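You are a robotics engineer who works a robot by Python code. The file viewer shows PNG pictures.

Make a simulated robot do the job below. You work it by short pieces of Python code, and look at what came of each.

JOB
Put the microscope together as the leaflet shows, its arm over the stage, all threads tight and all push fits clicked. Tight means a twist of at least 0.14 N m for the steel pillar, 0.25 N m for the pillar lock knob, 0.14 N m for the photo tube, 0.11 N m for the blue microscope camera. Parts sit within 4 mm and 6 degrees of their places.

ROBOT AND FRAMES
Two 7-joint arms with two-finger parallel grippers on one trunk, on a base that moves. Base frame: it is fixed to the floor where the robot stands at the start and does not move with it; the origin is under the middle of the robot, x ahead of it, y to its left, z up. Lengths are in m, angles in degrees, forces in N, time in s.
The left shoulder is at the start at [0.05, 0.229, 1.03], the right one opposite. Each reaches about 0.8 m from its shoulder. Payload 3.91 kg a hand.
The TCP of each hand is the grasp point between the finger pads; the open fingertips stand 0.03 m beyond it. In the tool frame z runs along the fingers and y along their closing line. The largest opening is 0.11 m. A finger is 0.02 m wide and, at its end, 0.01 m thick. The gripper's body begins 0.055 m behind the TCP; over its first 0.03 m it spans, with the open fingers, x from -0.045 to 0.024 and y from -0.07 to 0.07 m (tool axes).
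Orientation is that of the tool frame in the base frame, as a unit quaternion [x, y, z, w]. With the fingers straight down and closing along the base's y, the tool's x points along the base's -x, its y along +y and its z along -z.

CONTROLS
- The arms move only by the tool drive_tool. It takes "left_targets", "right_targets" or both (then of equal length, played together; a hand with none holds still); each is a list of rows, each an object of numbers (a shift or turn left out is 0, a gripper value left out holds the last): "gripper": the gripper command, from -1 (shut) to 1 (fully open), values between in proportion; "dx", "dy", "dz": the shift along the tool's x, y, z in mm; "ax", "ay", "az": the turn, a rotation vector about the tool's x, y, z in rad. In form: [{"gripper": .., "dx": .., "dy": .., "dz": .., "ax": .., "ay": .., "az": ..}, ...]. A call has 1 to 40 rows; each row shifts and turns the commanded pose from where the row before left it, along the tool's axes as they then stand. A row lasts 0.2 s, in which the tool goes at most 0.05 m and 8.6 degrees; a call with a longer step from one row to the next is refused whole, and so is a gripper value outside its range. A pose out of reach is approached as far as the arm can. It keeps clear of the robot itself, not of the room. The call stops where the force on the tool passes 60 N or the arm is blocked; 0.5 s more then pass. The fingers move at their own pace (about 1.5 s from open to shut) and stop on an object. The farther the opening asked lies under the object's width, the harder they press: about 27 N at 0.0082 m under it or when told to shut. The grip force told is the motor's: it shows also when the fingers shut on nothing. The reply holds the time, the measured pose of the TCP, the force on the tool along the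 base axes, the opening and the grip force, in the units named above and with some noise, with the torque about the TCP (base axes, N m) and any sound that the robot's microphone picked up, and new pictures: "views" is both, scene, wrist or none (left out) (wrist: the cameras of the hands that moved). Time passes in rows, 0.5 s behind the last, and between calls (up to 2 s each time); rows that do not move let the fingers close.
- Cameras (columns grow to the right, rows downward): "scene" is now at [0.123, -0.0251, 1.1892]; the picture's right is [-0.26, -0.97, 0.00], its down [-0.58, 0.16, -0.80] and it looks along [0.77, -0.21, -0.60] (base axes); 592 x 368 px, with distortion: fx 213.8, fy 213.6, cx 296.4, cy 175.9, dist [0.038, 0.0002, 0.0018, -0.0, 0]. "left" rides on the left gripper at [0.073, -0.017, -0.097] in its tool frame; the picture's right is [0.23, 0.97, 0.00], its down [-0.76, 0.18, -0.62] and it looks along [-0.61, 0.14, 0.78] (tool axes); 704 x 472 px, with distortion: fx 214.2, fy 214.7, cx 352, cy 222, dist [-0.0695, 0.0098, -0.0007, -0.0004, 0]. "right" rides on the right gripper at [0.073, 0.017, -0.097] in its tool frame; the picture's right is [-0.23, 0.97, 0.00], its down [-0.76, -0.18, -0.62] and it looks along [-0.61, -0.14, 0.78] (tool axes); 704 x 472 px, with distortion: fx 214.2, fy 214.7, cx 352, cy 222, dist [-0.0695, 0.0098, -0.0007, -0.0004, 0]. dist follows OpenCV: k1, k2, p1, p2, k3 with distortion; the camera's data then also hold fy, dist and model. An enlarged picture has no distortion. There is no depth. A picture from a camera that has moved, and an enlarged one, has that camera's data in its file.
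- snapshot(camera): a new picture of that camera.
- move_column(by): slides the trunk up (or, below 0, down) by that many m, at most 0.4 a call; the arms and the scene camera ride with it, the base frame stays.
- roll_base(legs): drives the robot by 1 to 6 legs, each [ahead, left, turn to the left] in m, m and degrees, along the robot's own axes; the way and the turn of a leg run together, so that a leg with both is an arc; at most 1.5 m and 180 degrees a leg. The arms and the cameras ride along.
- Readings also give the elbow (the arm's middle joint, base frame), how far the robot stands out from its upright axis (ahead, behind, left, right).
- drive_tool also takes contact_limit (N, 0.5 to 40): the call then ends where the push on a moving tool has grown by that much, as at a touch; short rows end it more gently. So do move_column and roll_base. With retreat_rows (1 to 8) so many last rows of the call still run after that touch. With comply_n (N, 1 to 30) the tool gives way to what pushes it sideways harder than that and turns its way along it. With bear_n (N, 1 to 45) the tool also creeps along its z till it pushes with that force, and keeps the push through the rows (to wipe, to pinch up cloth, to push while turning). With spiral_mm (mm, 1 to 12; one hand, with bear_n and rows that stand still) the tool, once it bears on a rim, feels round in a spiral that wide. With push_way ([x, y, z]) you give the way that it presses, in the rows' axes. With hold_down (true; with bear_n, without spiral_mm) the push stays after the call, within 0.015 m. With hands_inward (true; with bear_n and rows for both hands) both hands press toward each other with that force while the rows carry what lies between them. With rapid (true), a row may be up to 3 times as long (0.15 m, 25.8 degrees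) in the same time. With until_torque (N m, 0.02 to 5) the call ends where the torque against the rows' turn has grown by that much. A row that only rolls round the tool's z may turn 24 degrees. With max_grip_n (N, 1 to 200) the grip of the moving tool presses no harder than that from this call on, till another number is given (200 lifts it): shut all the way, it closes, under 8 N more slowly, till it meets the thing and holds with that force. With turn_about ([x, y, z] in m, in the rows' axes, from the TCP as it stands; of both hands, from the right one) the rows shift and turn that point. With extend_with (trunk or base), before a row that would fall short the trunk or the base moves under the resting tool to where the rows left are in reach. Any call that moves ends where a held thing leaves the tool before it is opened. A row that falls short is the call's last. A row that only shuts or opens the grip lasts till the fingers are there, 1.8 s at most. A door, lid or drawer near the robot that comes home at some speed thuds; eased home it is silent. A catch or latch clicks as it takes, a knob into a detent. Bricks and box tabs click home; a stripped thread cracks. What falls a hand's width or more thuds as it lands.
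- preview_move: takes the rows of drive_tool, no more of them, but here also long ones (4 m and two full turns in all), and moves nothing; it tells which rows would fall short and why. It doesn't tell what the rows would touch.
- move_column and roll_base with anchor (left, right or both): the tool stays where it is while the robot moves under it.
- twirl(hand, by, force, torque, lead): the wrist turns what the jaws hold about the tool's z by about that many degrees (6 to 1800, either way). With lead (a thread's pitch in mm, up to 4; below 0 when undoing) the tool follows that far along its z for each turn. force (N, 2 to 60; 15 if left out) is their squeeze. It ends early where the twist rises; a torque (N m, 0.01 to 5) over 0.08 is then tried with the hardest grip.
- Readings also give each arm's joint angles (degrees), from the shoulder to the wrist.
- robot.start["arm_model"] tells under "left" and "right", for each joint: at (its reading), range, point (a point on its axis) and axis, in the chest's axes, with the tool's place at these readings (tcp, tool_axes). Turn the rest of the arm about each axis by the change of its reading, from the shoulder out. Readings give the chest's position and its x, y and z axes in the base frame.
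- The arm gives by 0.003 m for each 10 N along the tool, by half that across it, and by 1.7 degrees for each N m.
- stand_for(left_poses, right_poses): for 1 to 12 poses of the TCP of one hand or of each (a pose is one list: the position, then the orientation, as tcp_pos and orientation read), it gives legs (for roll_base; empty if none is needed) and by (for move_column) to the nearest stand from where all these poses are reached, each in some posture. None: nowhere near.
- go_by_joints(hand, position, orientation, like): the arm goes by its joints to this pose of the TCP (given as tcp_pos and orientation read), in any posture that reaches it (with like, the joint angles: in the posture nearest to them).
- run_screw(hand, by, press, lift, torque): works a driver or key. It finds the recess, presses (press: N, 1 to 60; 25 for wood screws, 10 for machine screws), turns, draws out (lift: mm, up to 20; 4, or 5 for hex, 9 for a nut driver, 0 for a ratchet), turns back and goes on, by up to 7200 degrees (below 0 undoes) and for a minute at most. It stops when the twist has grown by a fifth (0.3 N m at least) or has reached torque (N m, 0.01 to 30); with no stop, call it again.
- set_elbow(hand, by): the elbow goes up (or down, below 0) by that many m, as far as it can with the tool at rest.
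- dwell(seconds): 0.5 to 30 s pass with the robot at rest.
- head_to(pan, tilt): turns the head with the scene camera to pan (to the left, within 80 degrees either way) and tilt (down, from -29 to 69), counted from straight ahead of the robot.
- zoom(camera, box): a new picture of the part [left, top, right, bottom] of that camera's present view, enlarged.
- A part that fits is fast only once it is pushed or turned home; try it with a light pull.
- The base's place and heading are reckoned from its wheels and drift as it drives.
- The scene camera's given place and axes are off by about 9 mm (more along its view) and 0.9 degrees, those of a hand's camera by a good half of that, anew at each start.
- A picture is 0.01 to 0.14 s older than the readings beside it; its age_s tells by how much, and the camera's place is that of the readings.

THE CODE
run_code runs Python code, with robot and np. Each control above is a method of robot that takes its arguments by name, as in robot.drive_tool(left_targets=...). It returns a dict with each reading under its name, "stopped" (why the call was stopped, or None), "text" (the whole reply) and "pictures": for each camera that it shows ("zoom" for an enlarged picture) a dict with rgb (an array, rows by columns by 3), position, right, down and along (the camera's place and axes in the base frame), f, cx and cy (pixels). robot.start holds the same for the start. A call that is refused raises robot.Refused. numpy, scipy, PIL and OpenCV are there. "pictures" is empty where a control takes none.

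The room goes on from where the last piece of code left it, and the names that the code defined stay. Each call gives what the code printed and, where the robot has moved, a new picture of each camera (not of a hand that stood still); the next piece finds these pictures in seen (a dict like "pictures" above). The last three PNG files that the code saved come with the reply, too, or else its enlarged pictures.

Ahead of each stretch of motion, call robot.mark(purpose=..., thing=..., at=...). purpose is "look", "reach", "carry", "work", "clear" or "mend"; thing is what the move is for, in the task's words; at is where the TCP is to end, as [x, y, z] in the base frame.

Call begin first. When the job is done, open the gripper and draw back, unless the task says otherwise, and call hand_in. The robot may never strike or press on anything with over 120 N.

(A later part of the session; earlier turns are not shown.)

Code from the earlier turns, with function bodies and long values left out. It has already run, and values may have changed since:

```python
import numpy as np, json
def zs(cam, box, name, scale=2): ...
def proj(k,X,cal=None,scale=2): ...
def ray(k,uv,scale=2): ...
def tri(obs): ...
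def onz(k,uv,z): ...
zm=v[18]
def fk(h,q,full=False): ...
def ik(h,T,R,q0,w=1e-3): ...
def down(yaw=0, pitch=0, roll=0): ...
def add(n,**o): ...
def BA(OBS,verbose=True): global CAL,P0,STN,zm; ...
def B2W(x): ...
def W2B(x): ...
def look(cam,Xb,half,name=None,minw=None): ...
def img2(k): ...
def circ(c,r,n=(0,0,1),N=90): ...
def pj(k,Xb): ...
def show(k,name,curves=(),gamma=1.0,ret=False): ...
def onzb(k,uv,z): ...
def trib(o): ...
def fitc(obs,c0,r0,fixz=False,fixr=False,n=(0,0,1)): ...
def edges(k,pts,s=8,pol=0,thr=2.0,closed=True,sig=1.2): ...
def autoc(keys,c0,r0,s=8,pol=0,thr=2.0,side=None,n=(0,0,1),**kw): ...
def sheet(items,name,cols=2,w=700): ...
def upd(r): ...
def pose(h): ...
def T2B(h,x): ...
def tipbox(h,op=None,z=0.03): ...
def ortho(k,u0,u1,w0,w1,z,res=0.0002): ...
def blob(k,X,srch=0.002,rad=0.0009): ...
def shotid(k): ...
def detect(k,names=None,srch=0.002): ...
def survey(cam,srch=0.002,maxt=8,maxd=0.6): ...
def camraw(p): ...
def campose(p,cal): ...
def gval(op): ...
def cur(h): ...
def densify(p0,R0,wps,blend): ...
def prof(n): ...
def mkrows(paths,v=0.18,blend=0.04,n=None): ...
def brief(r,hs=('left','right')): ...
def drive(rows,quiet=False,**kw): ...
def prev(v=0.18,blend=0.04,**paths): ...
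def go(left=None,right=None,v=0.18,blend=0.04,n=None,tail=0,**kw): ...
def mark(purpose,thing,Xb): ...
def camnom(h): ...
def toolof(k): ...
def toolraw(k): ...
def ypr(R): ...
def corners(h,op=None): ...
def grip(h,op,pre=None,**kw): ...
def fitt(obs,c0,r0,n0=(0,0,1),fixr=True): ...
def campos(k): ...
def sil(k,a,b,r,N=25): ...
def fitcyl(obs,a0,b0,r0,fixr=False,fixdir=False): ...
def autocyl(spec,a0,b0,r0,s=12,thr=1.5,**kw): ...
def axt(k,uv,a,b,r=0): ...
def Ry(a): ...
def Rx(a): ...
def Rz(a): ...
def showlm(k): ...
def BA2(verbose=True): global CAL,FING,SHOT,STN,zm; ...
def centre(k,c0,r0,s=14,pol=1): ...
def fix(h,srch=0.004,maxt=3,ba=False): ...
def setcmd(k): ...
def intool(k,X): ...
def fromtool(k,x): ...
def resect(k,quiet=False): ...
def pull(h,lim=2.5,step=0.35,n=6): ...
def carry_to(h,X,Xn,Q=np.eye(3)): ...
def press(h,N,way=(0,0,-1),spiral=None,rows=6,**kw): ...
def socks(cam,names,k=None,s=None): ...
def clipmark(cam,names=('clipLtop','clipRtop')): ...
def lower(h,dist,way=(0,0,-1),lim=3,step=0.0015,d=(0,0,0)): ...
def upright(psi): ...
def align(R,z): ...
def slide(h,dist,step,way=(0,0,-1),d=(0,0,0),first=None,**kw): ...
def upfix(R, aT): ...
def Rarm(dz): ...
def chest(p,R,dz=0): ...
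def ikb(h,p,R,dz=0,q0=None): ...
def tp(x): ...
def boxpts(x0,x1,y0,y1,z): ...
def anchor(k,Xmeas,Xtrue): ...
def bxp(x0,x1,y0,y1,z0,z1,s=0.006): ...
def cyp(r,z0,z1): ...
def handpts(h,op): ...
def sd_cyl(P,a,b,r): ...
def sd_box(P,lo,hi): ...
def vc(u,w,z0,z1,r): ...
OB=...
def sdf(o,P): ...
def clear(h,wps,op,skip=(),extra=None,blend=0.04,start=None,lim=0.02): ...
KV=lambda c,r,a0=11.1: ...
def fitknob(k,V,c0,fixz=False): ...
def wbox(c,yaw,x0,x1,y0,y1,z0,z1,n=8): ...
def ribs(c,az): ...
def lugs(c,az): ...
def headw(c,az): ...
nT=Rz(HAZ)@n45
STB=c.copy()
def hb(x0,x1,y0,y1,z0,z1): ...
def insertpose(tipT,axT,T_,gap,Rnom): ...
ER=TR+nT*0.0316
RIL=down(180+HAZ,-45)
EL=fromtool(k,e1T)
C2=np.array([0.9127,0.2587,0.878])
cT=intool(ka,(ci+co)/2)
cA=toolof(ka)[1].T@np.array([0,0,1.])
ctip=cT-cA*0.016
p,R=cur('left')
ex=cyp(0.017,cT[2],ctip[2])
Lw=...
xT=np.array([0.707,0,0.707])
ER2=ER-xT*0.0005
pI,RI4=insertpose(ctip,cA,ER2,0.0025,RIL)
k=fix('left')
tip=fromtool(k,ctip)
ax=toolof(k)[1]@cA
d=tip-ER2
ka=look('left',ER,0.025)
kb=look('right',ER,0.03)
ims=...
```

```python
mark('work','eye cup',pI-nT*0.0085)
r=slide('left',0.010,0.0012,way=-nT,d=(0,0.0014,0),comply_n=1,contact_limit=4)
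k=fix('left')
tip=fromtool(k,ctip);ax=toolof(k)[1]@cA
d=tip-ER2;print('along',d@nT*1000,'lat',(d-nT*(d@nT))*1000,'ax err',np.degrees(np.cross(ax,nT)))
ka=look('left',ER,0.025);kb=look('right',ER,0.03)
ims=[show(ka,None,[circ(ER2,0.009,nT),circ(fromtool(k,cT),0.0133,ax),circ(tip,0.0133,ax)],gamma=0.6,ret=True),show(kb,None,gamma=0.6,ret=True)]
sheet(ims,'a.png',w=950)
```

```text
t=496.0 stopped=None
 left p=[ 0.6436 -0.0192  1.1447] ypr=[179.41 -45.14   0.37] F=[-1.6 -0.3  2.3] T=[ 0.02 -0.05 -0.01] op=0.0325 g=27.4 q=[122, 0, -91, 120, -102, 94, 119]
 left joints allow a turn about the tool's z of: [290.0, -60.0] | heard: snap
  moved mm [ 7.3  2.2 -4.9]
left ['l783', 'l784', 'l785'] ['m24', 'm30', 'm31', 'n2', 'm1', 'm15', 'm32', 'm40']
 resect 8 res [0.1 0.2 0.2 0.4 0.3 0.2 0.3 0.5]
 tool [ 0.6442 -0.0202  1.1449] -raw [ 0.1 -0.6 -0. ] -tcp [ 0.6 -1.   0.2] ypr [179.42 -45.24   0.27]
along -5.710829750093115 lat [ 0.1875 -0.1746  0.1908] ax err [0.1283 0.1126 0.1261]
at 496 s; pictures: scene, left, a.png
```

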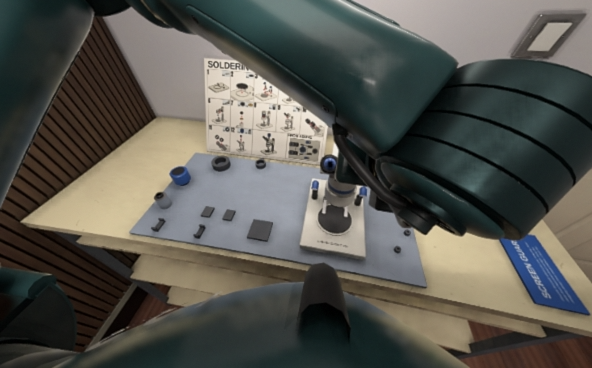

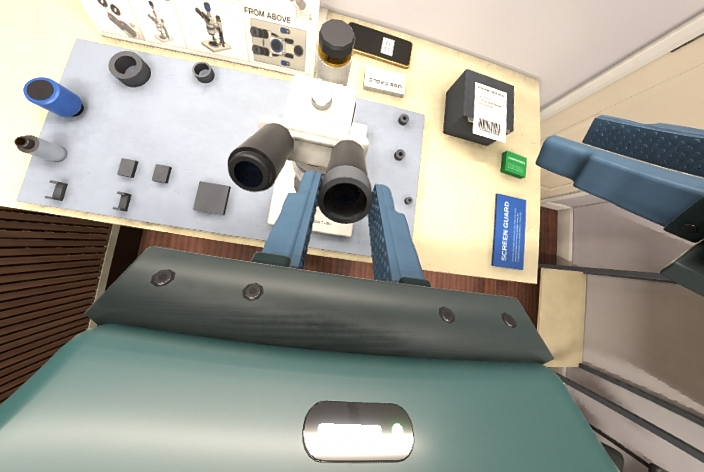

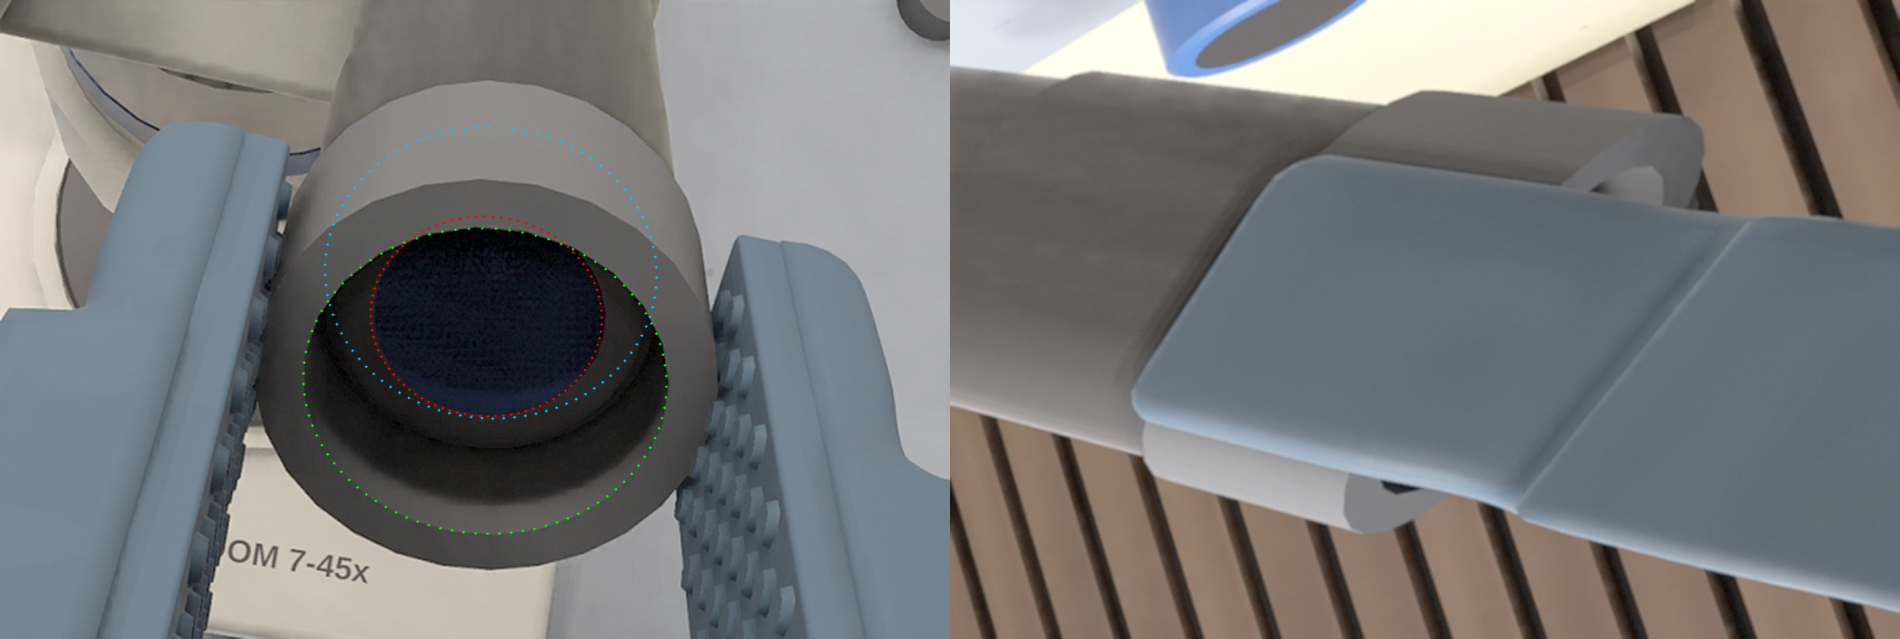

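```python
OB['cupR']=('c',tuple(ER2-nT*0.006),tuple(ER2+nT*0.010),0.017)
p,R=cur('left')
pg=np.array([C2[0],C2[1],zm+0.0305]);Rg=down(180)
Lw=[(p+nT*0.042,R),(np.array([0.618,0.06,1.175]),down(180,-43),0.052),(np.array([0.68,0.17,1.14]),down(180,-30)),(np.array([0.87,0.25,1.01]),down(180,-5)),(pg+[-0.003,0,0.06],Rg),(pg+[0,0,0.024],Rg)]
clear('left',Lw,0.047);prev(left=Lw)
```

```text
clear: finger-cupR 6.3@0.00, finger-eR 7.8@0.00, finger-cup2 11.8@1.00, finger-eL 12.0@0.00
20 every row is in reach
at 496 s; pictures: scene
```

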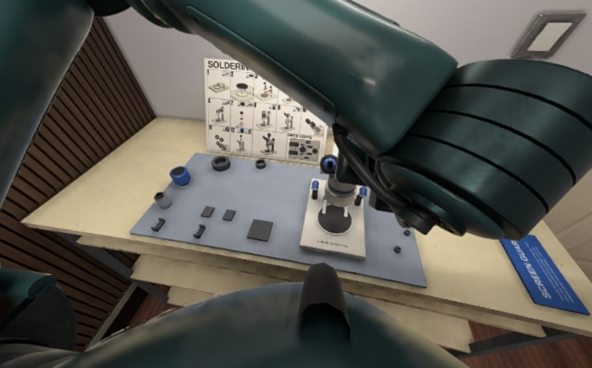

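```python
clear('left',[(pg,Rg)],0.052,start=(pg+[0,0,0.03],Rg),lim=0.04)
mark('clear','eye cup',p+nT*0.042)
r=grip('left',0.047)
mark('reach','eye cup',pg)
r=go(left=Lw)
k=fix('left')
ka=look('left',C2,0.04)
ci,ri,e,o1=autoc([ka],C2,0.0132,s=25,side={'*':'far'},fixz=True)
print(ci,ri,e,intool(ka,ci))
kb=look('right',ER,0.04);kc=look('scene',(ER+EL)/2,0.07)
sheet([show(ka,None,[circ(ci,0.0133),circ(ci,0.0169)],gamma=0.7,ret=True),show(kb,None,gamma=0.7,ret=True),show(kc,None,[circ(ER,0.013,nT),circ(EL,0.013,nT)],gamma=0.7,ret=True)],'a.png',w=800)
```

```text
clear: finger-mat 2.5@1.00, finger-cup2 9.4@0.57, cam-leaflet 17.2@1.00, finger-leaflet 34.7@1.00
t=496.7 stopped=None
 left p=[ 0.6435 -0.0199  1.1441] ypr=[179.49 -45.13   0.29] F=[0.4 0.2 0. ] T=[-0.03 -0.02 -0.03] op=0.0472 g=0.1 q=[122, 0, -92, 120, -102, 94, 119]
 left_mean force: [-0.76, -0.11, 0.54] | right_mean force: [-0.12, -0.22, -0.04] | left joints allow a turn about the tool's z of: [290.0, -60.0]
t=501.2 stopped=None
 left p=[0.9102 0.2602 0.9152] ypr=[179.98   0.37  -0.18] F=[-0.2  0.3  0.2] T=[0.01 0.01 0.03] op=0.0518 g=0.0 q=[85, 24, -98, 54, -88, 79, 29]
 left joints allow a turn about the tool's z of: [200.0, -140.0]
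  err left [-2.5  1.5 -1.4] [ 0.18  0.37 -0.02] rows 20
left ['l788', 'l789', 'l790'] ['m0', 'm41']
 resect 2 res [0.4 0.7]
 tool [0.9101 0.2598 0.9154] -raw [-1.1 -1.5  0.7] -tcp [-0.1 -0.4  0.2] ypr [179.97   0.18  -0.27]
[0.9126 0.2587 0.878 ] 0.013333284732901572 0.033003850449063184 [0.0027 0.0013 0.0374]
at 501 s; pictures: scene, left, a.png
```

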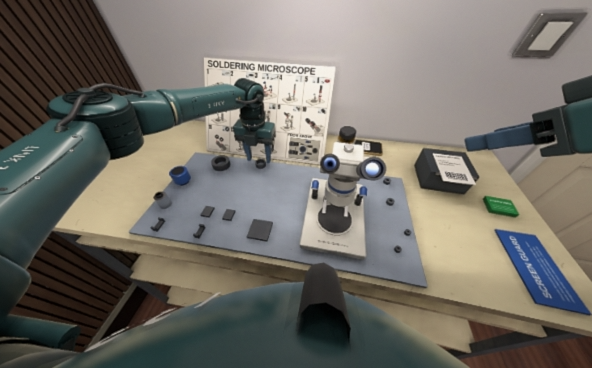

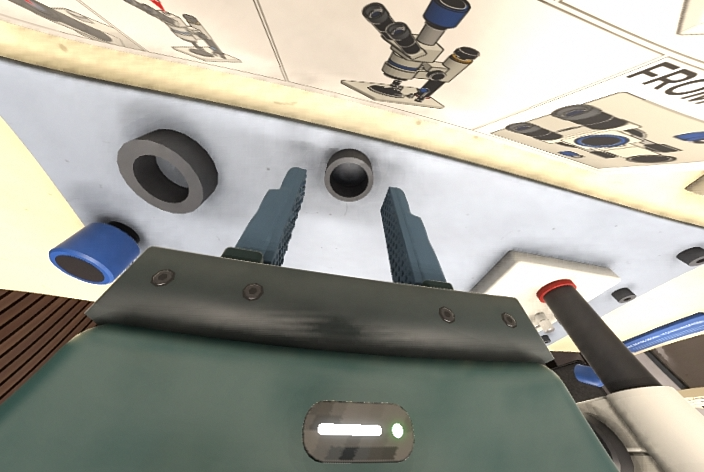

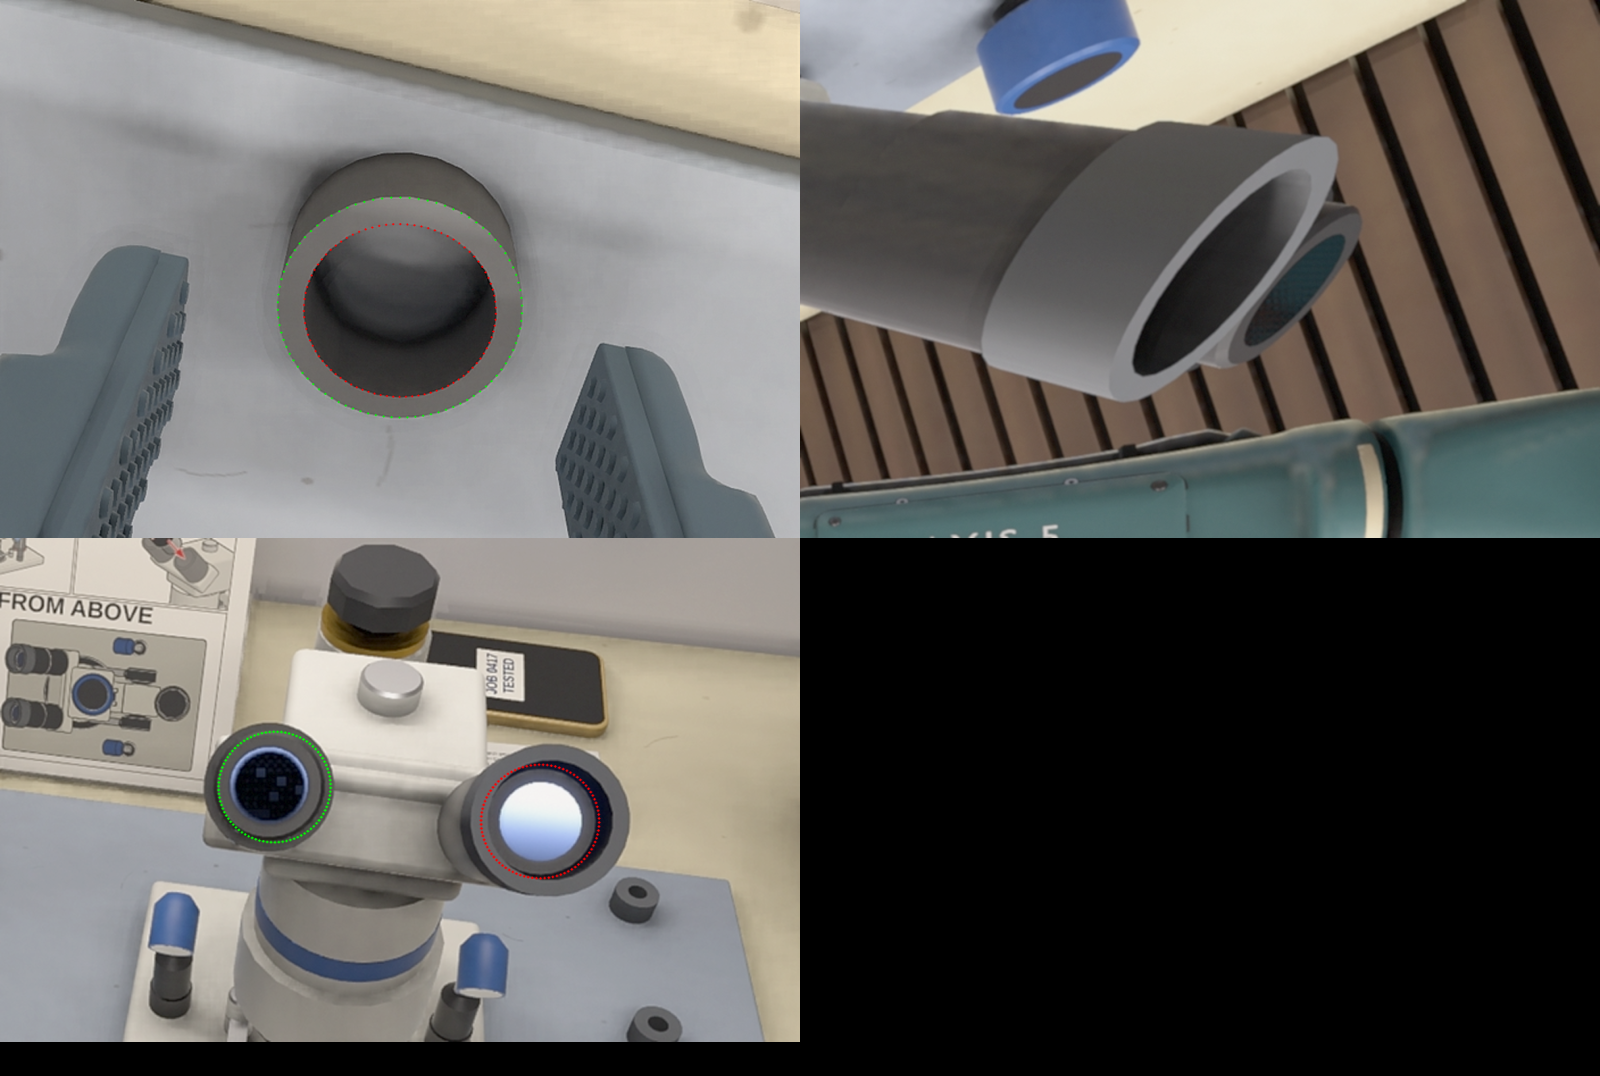

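```python
pg=np.array([0.9126,0.2587,zm+0.0305])
r=go(left=[(pg,Rg,0.044)],n=4)
r=grip('left',0.0)
k=fix('left')
ka=look('left',C2,0.04)
ci,ri,e,o1=autoc([ka],C2,0.0132,s=20,side={'*':'far'},fixz=True)
co,ro,e2,o1=autoc([ka],C2,0.0168,s=20,side={'*':'far'},fixz=True)
print(ci,ri,e,co,ro,e2,intool(ka,ci),intool(ka,co))
show(ka,'a.png',[circ(ci,ri),circ(co,ro),circ([co[0],co[1],zm],ro)],gamma=0.7)
cT=intool(ka,(ci+co)/2);cA=toolof(ka)[1].T@np.array([0,0,1.]);ctip=cT-cA*0.016
EL2=ER2+0.062*np.array([0.019,1,0]);print(EL2,EL)
pI,RI4=insertpose(ctip,cA,EL2,0.005,RIL)
p,R=cur('left');OB.pop('cup2',None)
Lw=[(p+[-0.005,0,0.06],R),(np.array([0.80,0.23,1.06]),down(180,-12)),(np.array([0.645,0.14,1.15]),down(180,-40)),(pI+nT*0.018+[0,0.012,0],RI4),(pI+nT*0.008,RI4),(pI,RI4)]
ex=cyp(0.017,cT[2],ctip[2])
clear('left',Lw,0.033,extra=ex);prev(left=Lw)
```

```text
t=502.3 stopped=None
 left p=[0.913  0.2584 0.8916] ypr=[179.98   0.31   0.27] F=[ 0.2 -0.3 -0.2] T=[0.03 0.01 0.  ] op=0.0441 g=0.1 q=[82, 23, -98, 50, -88, 77, 27]
 left joints allow a turn about the tool's z of: [200.0, -140.0]
  err left [ 0.4 -0.3 -1. ] [-0.27  0.31 -0.02] rows 4
t=503.1 stopped=None
 left p=[0.913  0.2583 0.8917] ypr=[179.98   0.2    0.26] F=[0.  0.  0.5] T=[ 0.01 -0.04  0.  ] op=0.0321 g=27.1 q=[82, 23, -98, 50, -88, 77, 27]
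 left_mean force: [0.08, -0.22, 0.2] | right_mean force: [0.16, -0.15, -0.09] | left joints allow a turn about the tool's z of: [200.0, -140.0]
left ['l794', 'l795', 'l796'] ['m0', 'n3', 'm41']
 resect 3 res [0.1 0.3 0.3]
 tool [0.9127 0.2582 0.8916] -raw [-0.9 -0.3 -0.4] -tcp [-0.3 -0.2 -0.1] ypr [179.94   0.12   0.24]
[0.9127 0.2581 0.878 ] 0.013341169703601195 0.030369165767071 [0.9133 0.258  0.878 ] 0.01745608697855797 0.16647409731698085 [-0.     -0.      0.0136] [0.0006 0.0001 0.0136]
[0.663  0.0418 1.1264] [0.6633 0.0403 1.1265]
 clear: held-mat -0.2@0.00, finger-mat 1.3@0.00, held-eL 4.9@1.00, finger-eL 6.5@1.00, cam-leaflet 16.3@0.00, finger-cupR 18.5@1.00
18 every row is in reach
at 503 s; pictures: scene, left, a.png
```

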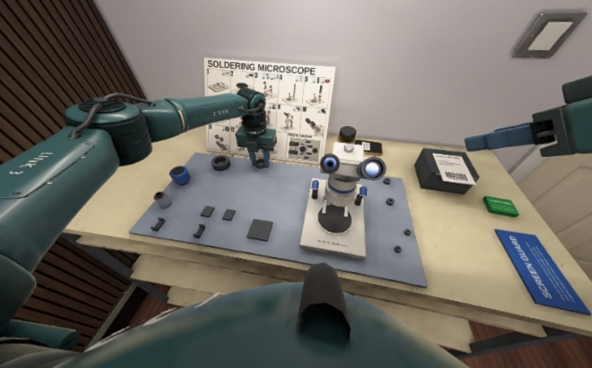

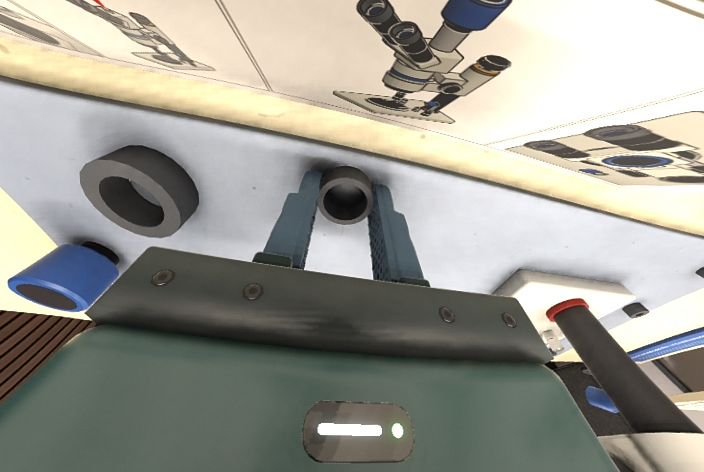

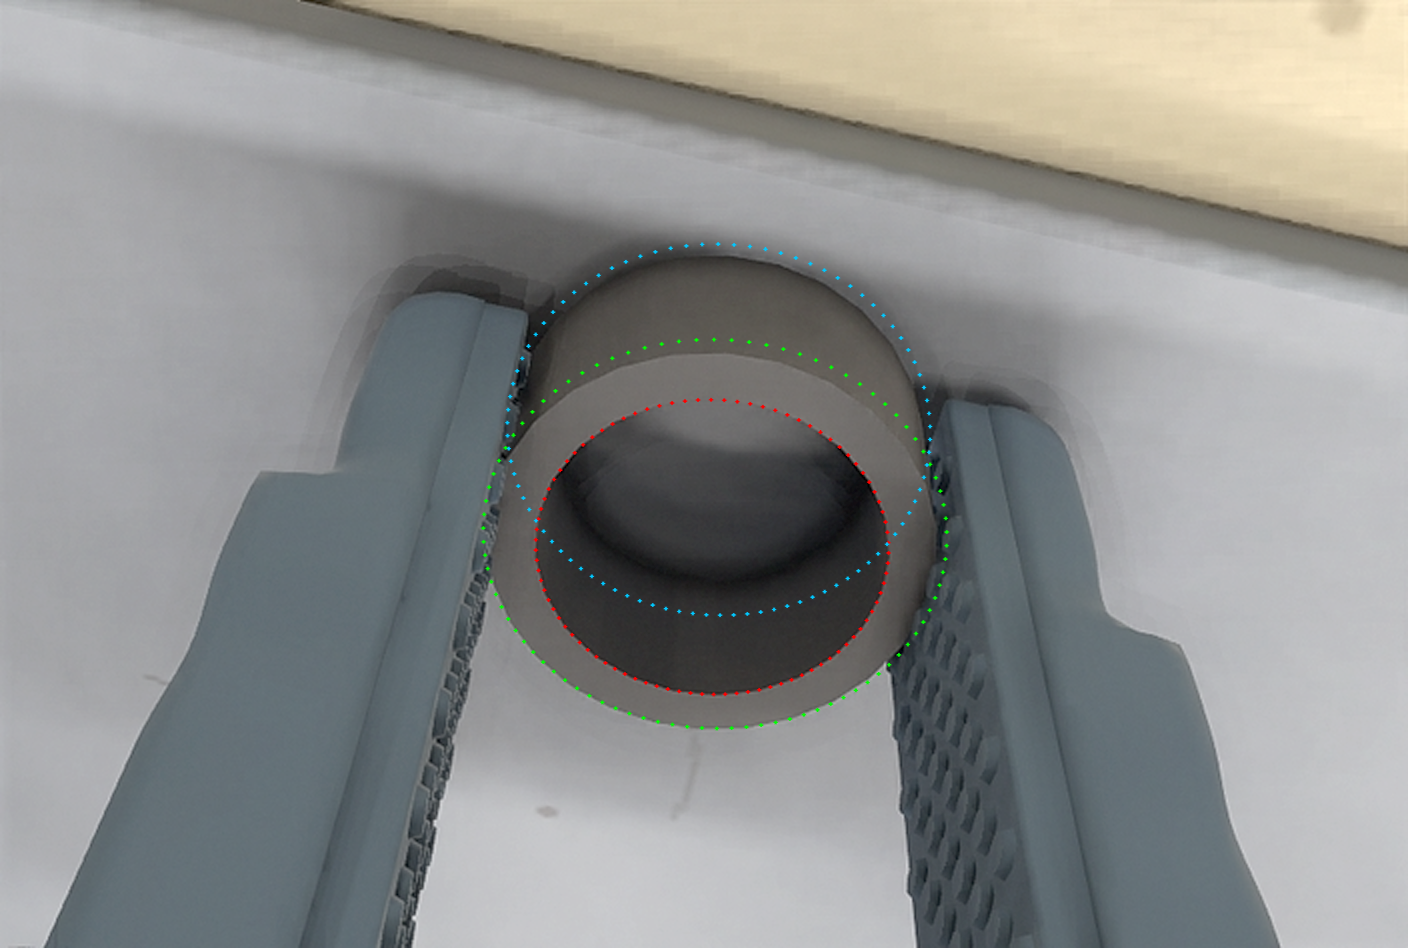

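```python
cT=intool(ka,ci);ctip=cT-cA*0.016
pI,RI4=insertpose(ctip,cA,EL2,0.005,RIL)
Lw=[(p+[-0.005,0,0.06],R),(np.array([0.80,0.23,1.06]),down(180,-12)),(np.array([0.645,0.14,1.15]),down(180,-40)),(pI+nT*0.018+[0,0.012,0],RI4),(pI+nT*0.008,RI4),(pI,RI4)]
mark('carry','eye cup',pI-nT*0.011)
r=go(left=Lw)
k=fix('left')
tip=fromtool(k,ctip);ax=toolof(k)[1]@cA
d=tip-EL2;print('along',d@nT*1000,'lat',(d-nT*(d@nT))*1000,'ax err',np.degrees(np.cross(ax,nT)))
ka=look('left',EL2,0.025);kb=look('right',EL2,0.03)
ims=[show(ka,None,[circ(EL2,0.009,nT),circ(EL2-nT*0.001,0.013,nT),circ(tip,0.0133,ax),circ(fromtool(k,cT),0.0133,ax)],gamma=0.6,ret=True),show(kb,None,gamma=0.6,ret=True)]
sheet(ims,'a.png',w=950)
```

```text
t=507.2 stopped=None
 left p=[0.6402 0.0416 1.1493] ypr=[179.12 -45.03   0.27] F=[-0.   0.4 -0.2] T=[-0.02 -0.01  0.03] op=0.0321 g=26.9 q=[120, 12, -89, 131, -103, 97, 118]
 left joints allow a turn about the tool's z of: [290.0, -60.0]
  err left [ 1.6 -0.7 -1.6] [-0.02 -0.14  0.2 ] rows 18
left ['l798', 'l799', 'l800'] ['m24', 'n1', 'n2', 'n0', 'm40', 'm41', 'm28']
 resect 7 res [0.2 0.5 0.8 0.2 0.2 0.9 0.3]
 tool [0.6408 0.0414 1.1502] -raw [1.2 0.5 0.2] -tcp [ 0.6 -0.2  0.9] ypr [179.16 -44.96   0.23]
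along 2.9093325891667985 lat [ 0.7838 -0.7204  0.7975] ax err [-0.1387  0.0819 -0.1402]
at 507 s; pictures: scene, left, a.png
```

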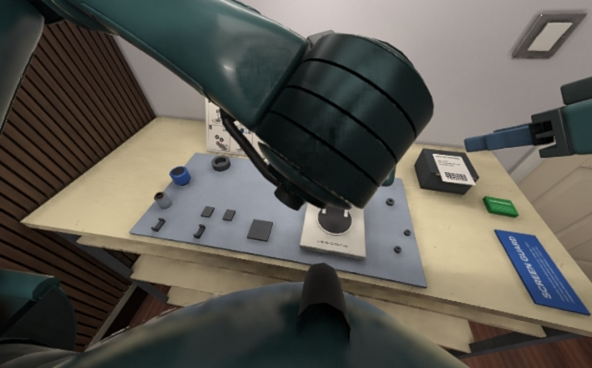

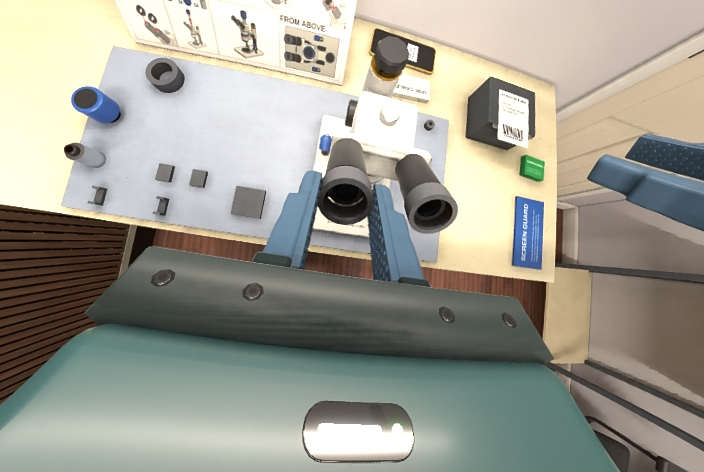

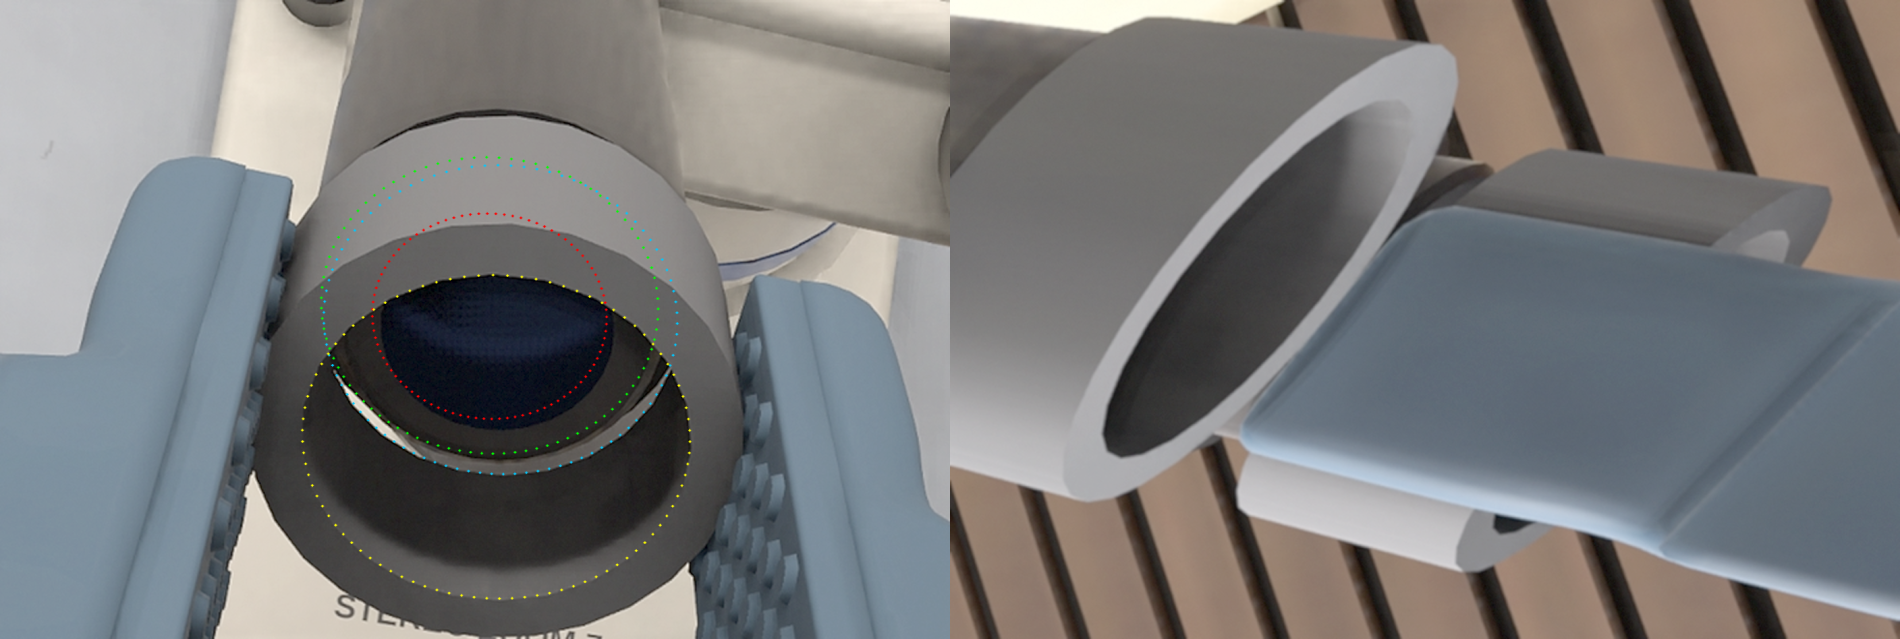

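```python
mark('work','eye cup',pI-nT*0.011)
r=slide('left',0.0108,0.0012,way=-nT,d=-xT*0.0016+np.array([0,0.0002,0]),comply_n=1,contact_limit=4)
k=fix('left')
tip=fromtool(k,ctip);ax=toolof(k)[1]@cA
d=tip-EL2;print('along',d@nT*1000,'lat',(d-nT*(d@nT))*1000,'ax err',np.degrees(np.cross(ax,nT)))
ka=look('left',EL2,0.025);kb=look('right',EL2,0.03)
ims=[show(ka,None,[circ(EL2,0.009,nT),circ(fromtool(k,cT),0.0133,ax)],gamma=0.6,ret=True),show(kb,None,gamma=0.6,ret=True)]
sheet(ims,'a.png',w=950)
```

```text
t=509.7 stopped=stopped in row 10 (left hand): the force on the tool changed by as much as was asked; the commanded pose now lies on the row's line, as far along as the tool got
 left p=[0.6456 0.043  1.1432] ypr=[179.06 -45.01   0.12] F=[-0.9 -1.2  0.4] T=[-0.03 -0.02 -0.04] op=0.0321 g=27.1 q=[119, 12, -90, 131, -104, 97, 118]
 left joints allow a turn about the tool's z of: [290.0, -60.0] | heard: snap | stopped in row 10 (left hand): the force on the tool changed by as much as was asked; the commanded pose now lies on the row's line, as far along as the tool got
  moved mm [ 5.4  1.4 -6.1]
left ['l803', 'l804', 'l805'] ['m24', 'n1', 'n2', 'n0', 'm40', 'm41']
 resect 6 res [0.2 0.1 0.5 0.2 0.3 0.5]
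 tool [0.6461 0.042  1.143 ] -raw [-0.  -0.5  0.5] -tcp [ 0.5 -1.  -0.2] ypr [179.1  -45.11   0.17]
along -5.867867953531106 lat [-0.105   0.0211 -0.1053] ax err [-0.1449  0.2266 -0.1492]
at 510 s; pictures: scene, left, a.png
```

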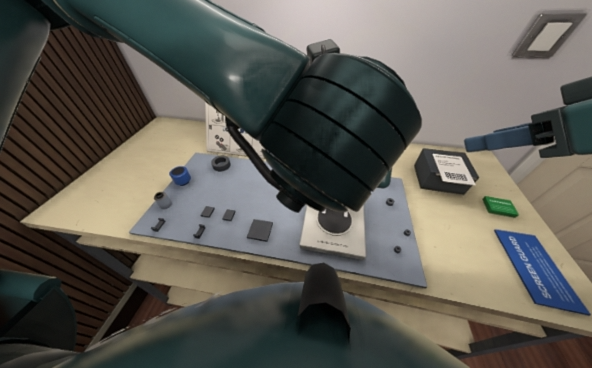

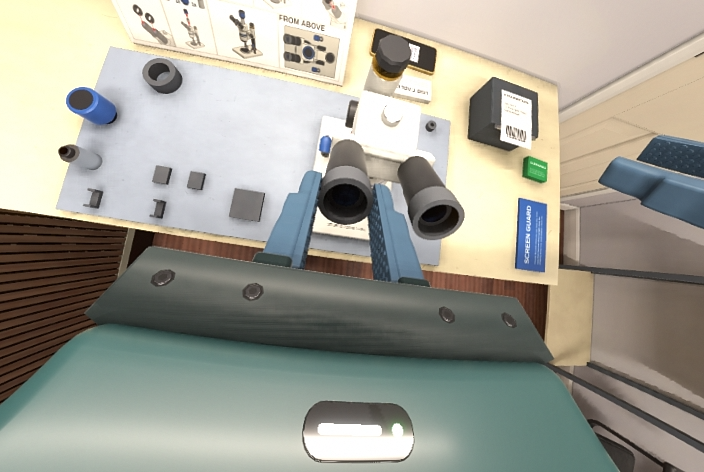

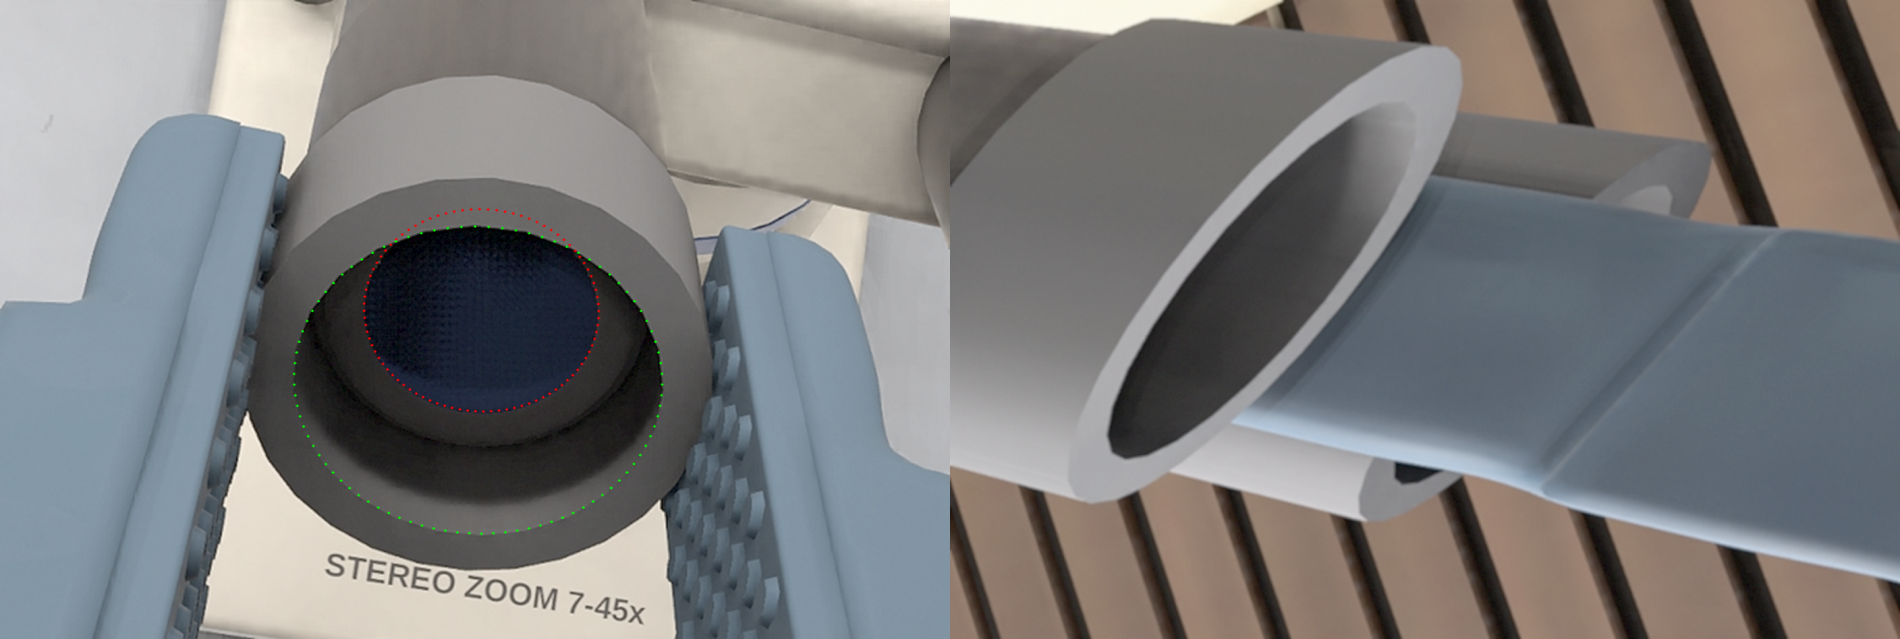

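```python
OB['cupL']=('c',tuple(EL2-nT*0.006),tuple(EL2+nT*0.010),0.017)
ks=['l565','l631','l566','r403','l754','l771']
PT=np.array([0.713,0.468])
sheet([show(q,None,[circ([*PT,zm],0.015),circ([*PT,0.90],0.015),circ([*PT,0.91],0.008)],gamma=0.7,ret=True) for q in ks],'a.png',cols=3,w=640)
ks=['l564','l630','l336','l335','l755','l770']
BC=np.array([0.798,0.466])
sheet([show(q,None,[circ([*BC,zm],0.015),circ([*BC,0.91],0.022)],gamma=0.7,ret=True) for q in ks],'b.png',cols=3,w=640)
```

```text
at 510 s; pictures: a.png, b.png
```

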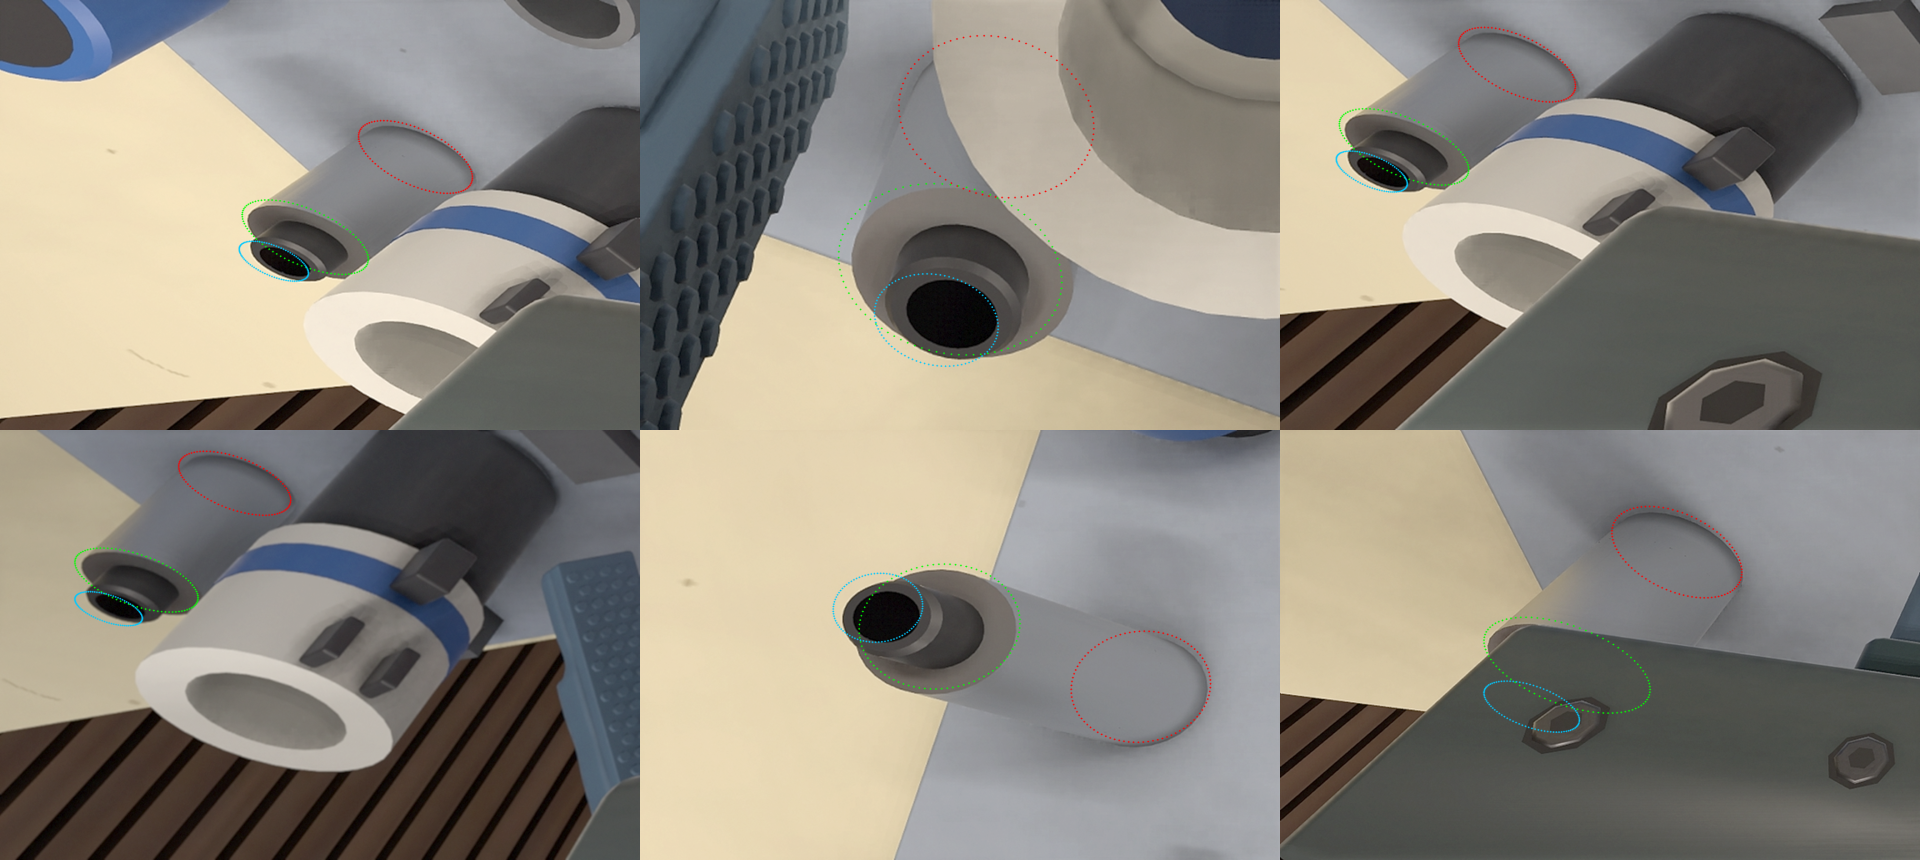

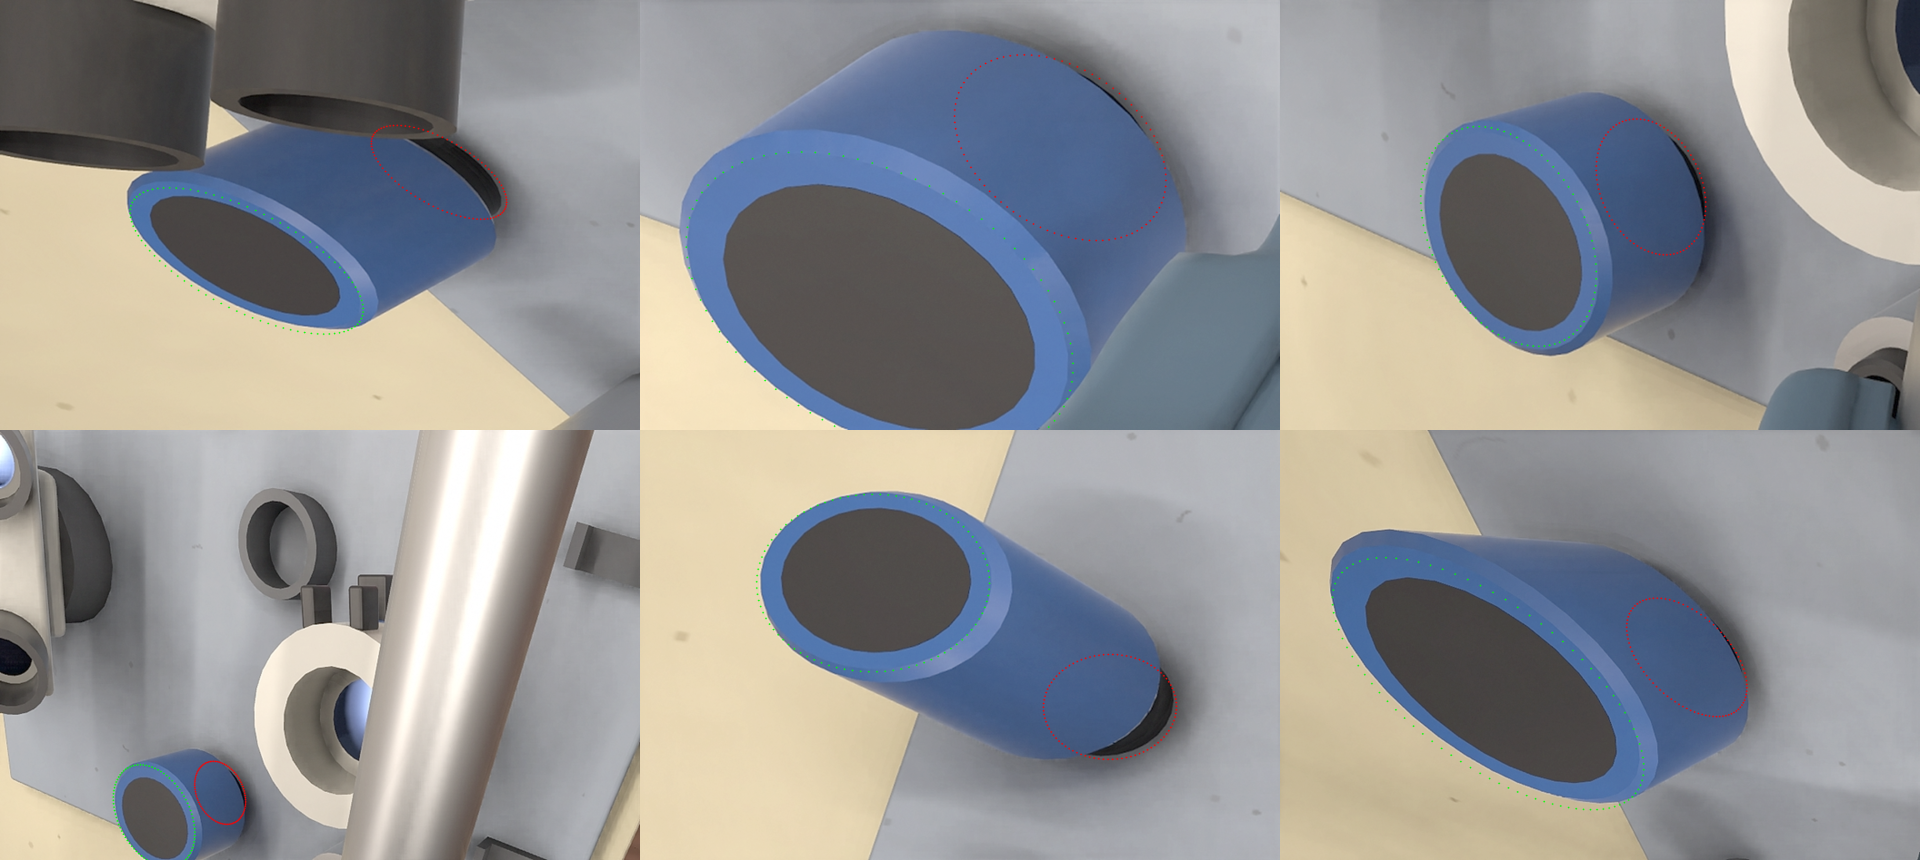

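```python
ks=['l565','l631','l566','l754']
c1,r1,e1_,_=autoc(ks,[0.7118,0.4682,0.9],0.0148,s=14);print('shoulder',c1,r1,e1_)
c2,r2,e2_,_=autoc(ks,[0.7118,0.4682,0.908],0.006,s=10,pol=1);print('hole',c2,r2,e2_)
sheet([show(q,None,[circ([*c1[:2],zm],r1),circ(c1,r1),circ(c2,r2),circ(c1,0.009)],gamma=0.7,ret=True) for q in ks],'a.png',cols=2,w=900)
ks=['l564','l630','l336','l755','l770']
c3,r3,e3_,_=autoc(ks,[0.798,0.466,0.909],0.018,s=16);print('cam disc',c3,r3,e3_)
sheet([show(q,None,[circ(c3,r3),circ(c3-[0,0,0.002],0.024),circ([*c3[:2],zm],0.014),circ([*c3[:2],zm+0.008],0.024)],gamma=0.7,ret=True) for q in ks],'b.png',cols=3,w=640)
print(STB)
for dz in(0,0.05,0.09):
  for z in(1.125,1.14,1.175,1.19):
    print(dz,z,ikb('left',[STB[0],STB[1],z],down(180),dz,q0=[100,30,-95,90,-95,90,60]))
```

```text
shoulder [0.7114 0.4675 0.9006] 0.0148887528798522 0.15303428348363515
hole [0.7114 0.4673 0.9087] 0.0059478869936682305 0.0799603067590292
cam disc [0.7992 0.4678 0.9081] 0.0179658247828951 0.16083669415879887
[0.7461 0.0091 1.0983]
0 1.125 (array([105,   7, -86,  82, -76,  98,  76]), np.float64(0.0), np.float64(0.0))
0 1.14 (array([106,   7, -85,  81, -75,  99,  75]), np.float64(0.0), np.float64(0.0))
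0 1.175 (array([109,   6, -83,  77, -73, 102,  74]), np.float64(0.0), np.float64(0.0))
0 1.19 (array([111,   5, -82,  76, -72, 104,  73]), np.float64(0.0), np.float64(0.0))
0.05 1.125 (array([100,   8, -89,  85, -81,  94,  77]), np.float64(0.0), np.float64(0.0))
0.05 1.14 (array([101,   8, -88,  84, -79,  95,  77]), np.float64(0.0), np.float64(0.0))
0.05 1.175 (array([105,   7, -86,  82, -76,  98,  76]), np.float64(0.0), np.float64(0.0))
0.05 1.19 (array([106,   7, -85,  81, -75,  99,  75]), np.float64(0.0), np.float64(0.0))
0.09 1.125 (array([ 96,   8, -91,  87, -84,  90,  78]), np.float64(0.0), np.float64(0.0))
0.09 1.14 (array([ 97,   8, -90,  86, -83,  92,  78]), np.float64(0.0), np.float64(0.0))
0.09 1.175 (array([101,   8, -88,  85, -80,  94,  77]), np.float64(0.0), np.float64(0.0))
0.09 1.19 (array([102,   8, -87,  84, -78,  96,  77]), np.float64(0.0), np.float64(0.0))
at 510 s; pictures: a.png, b.png
```

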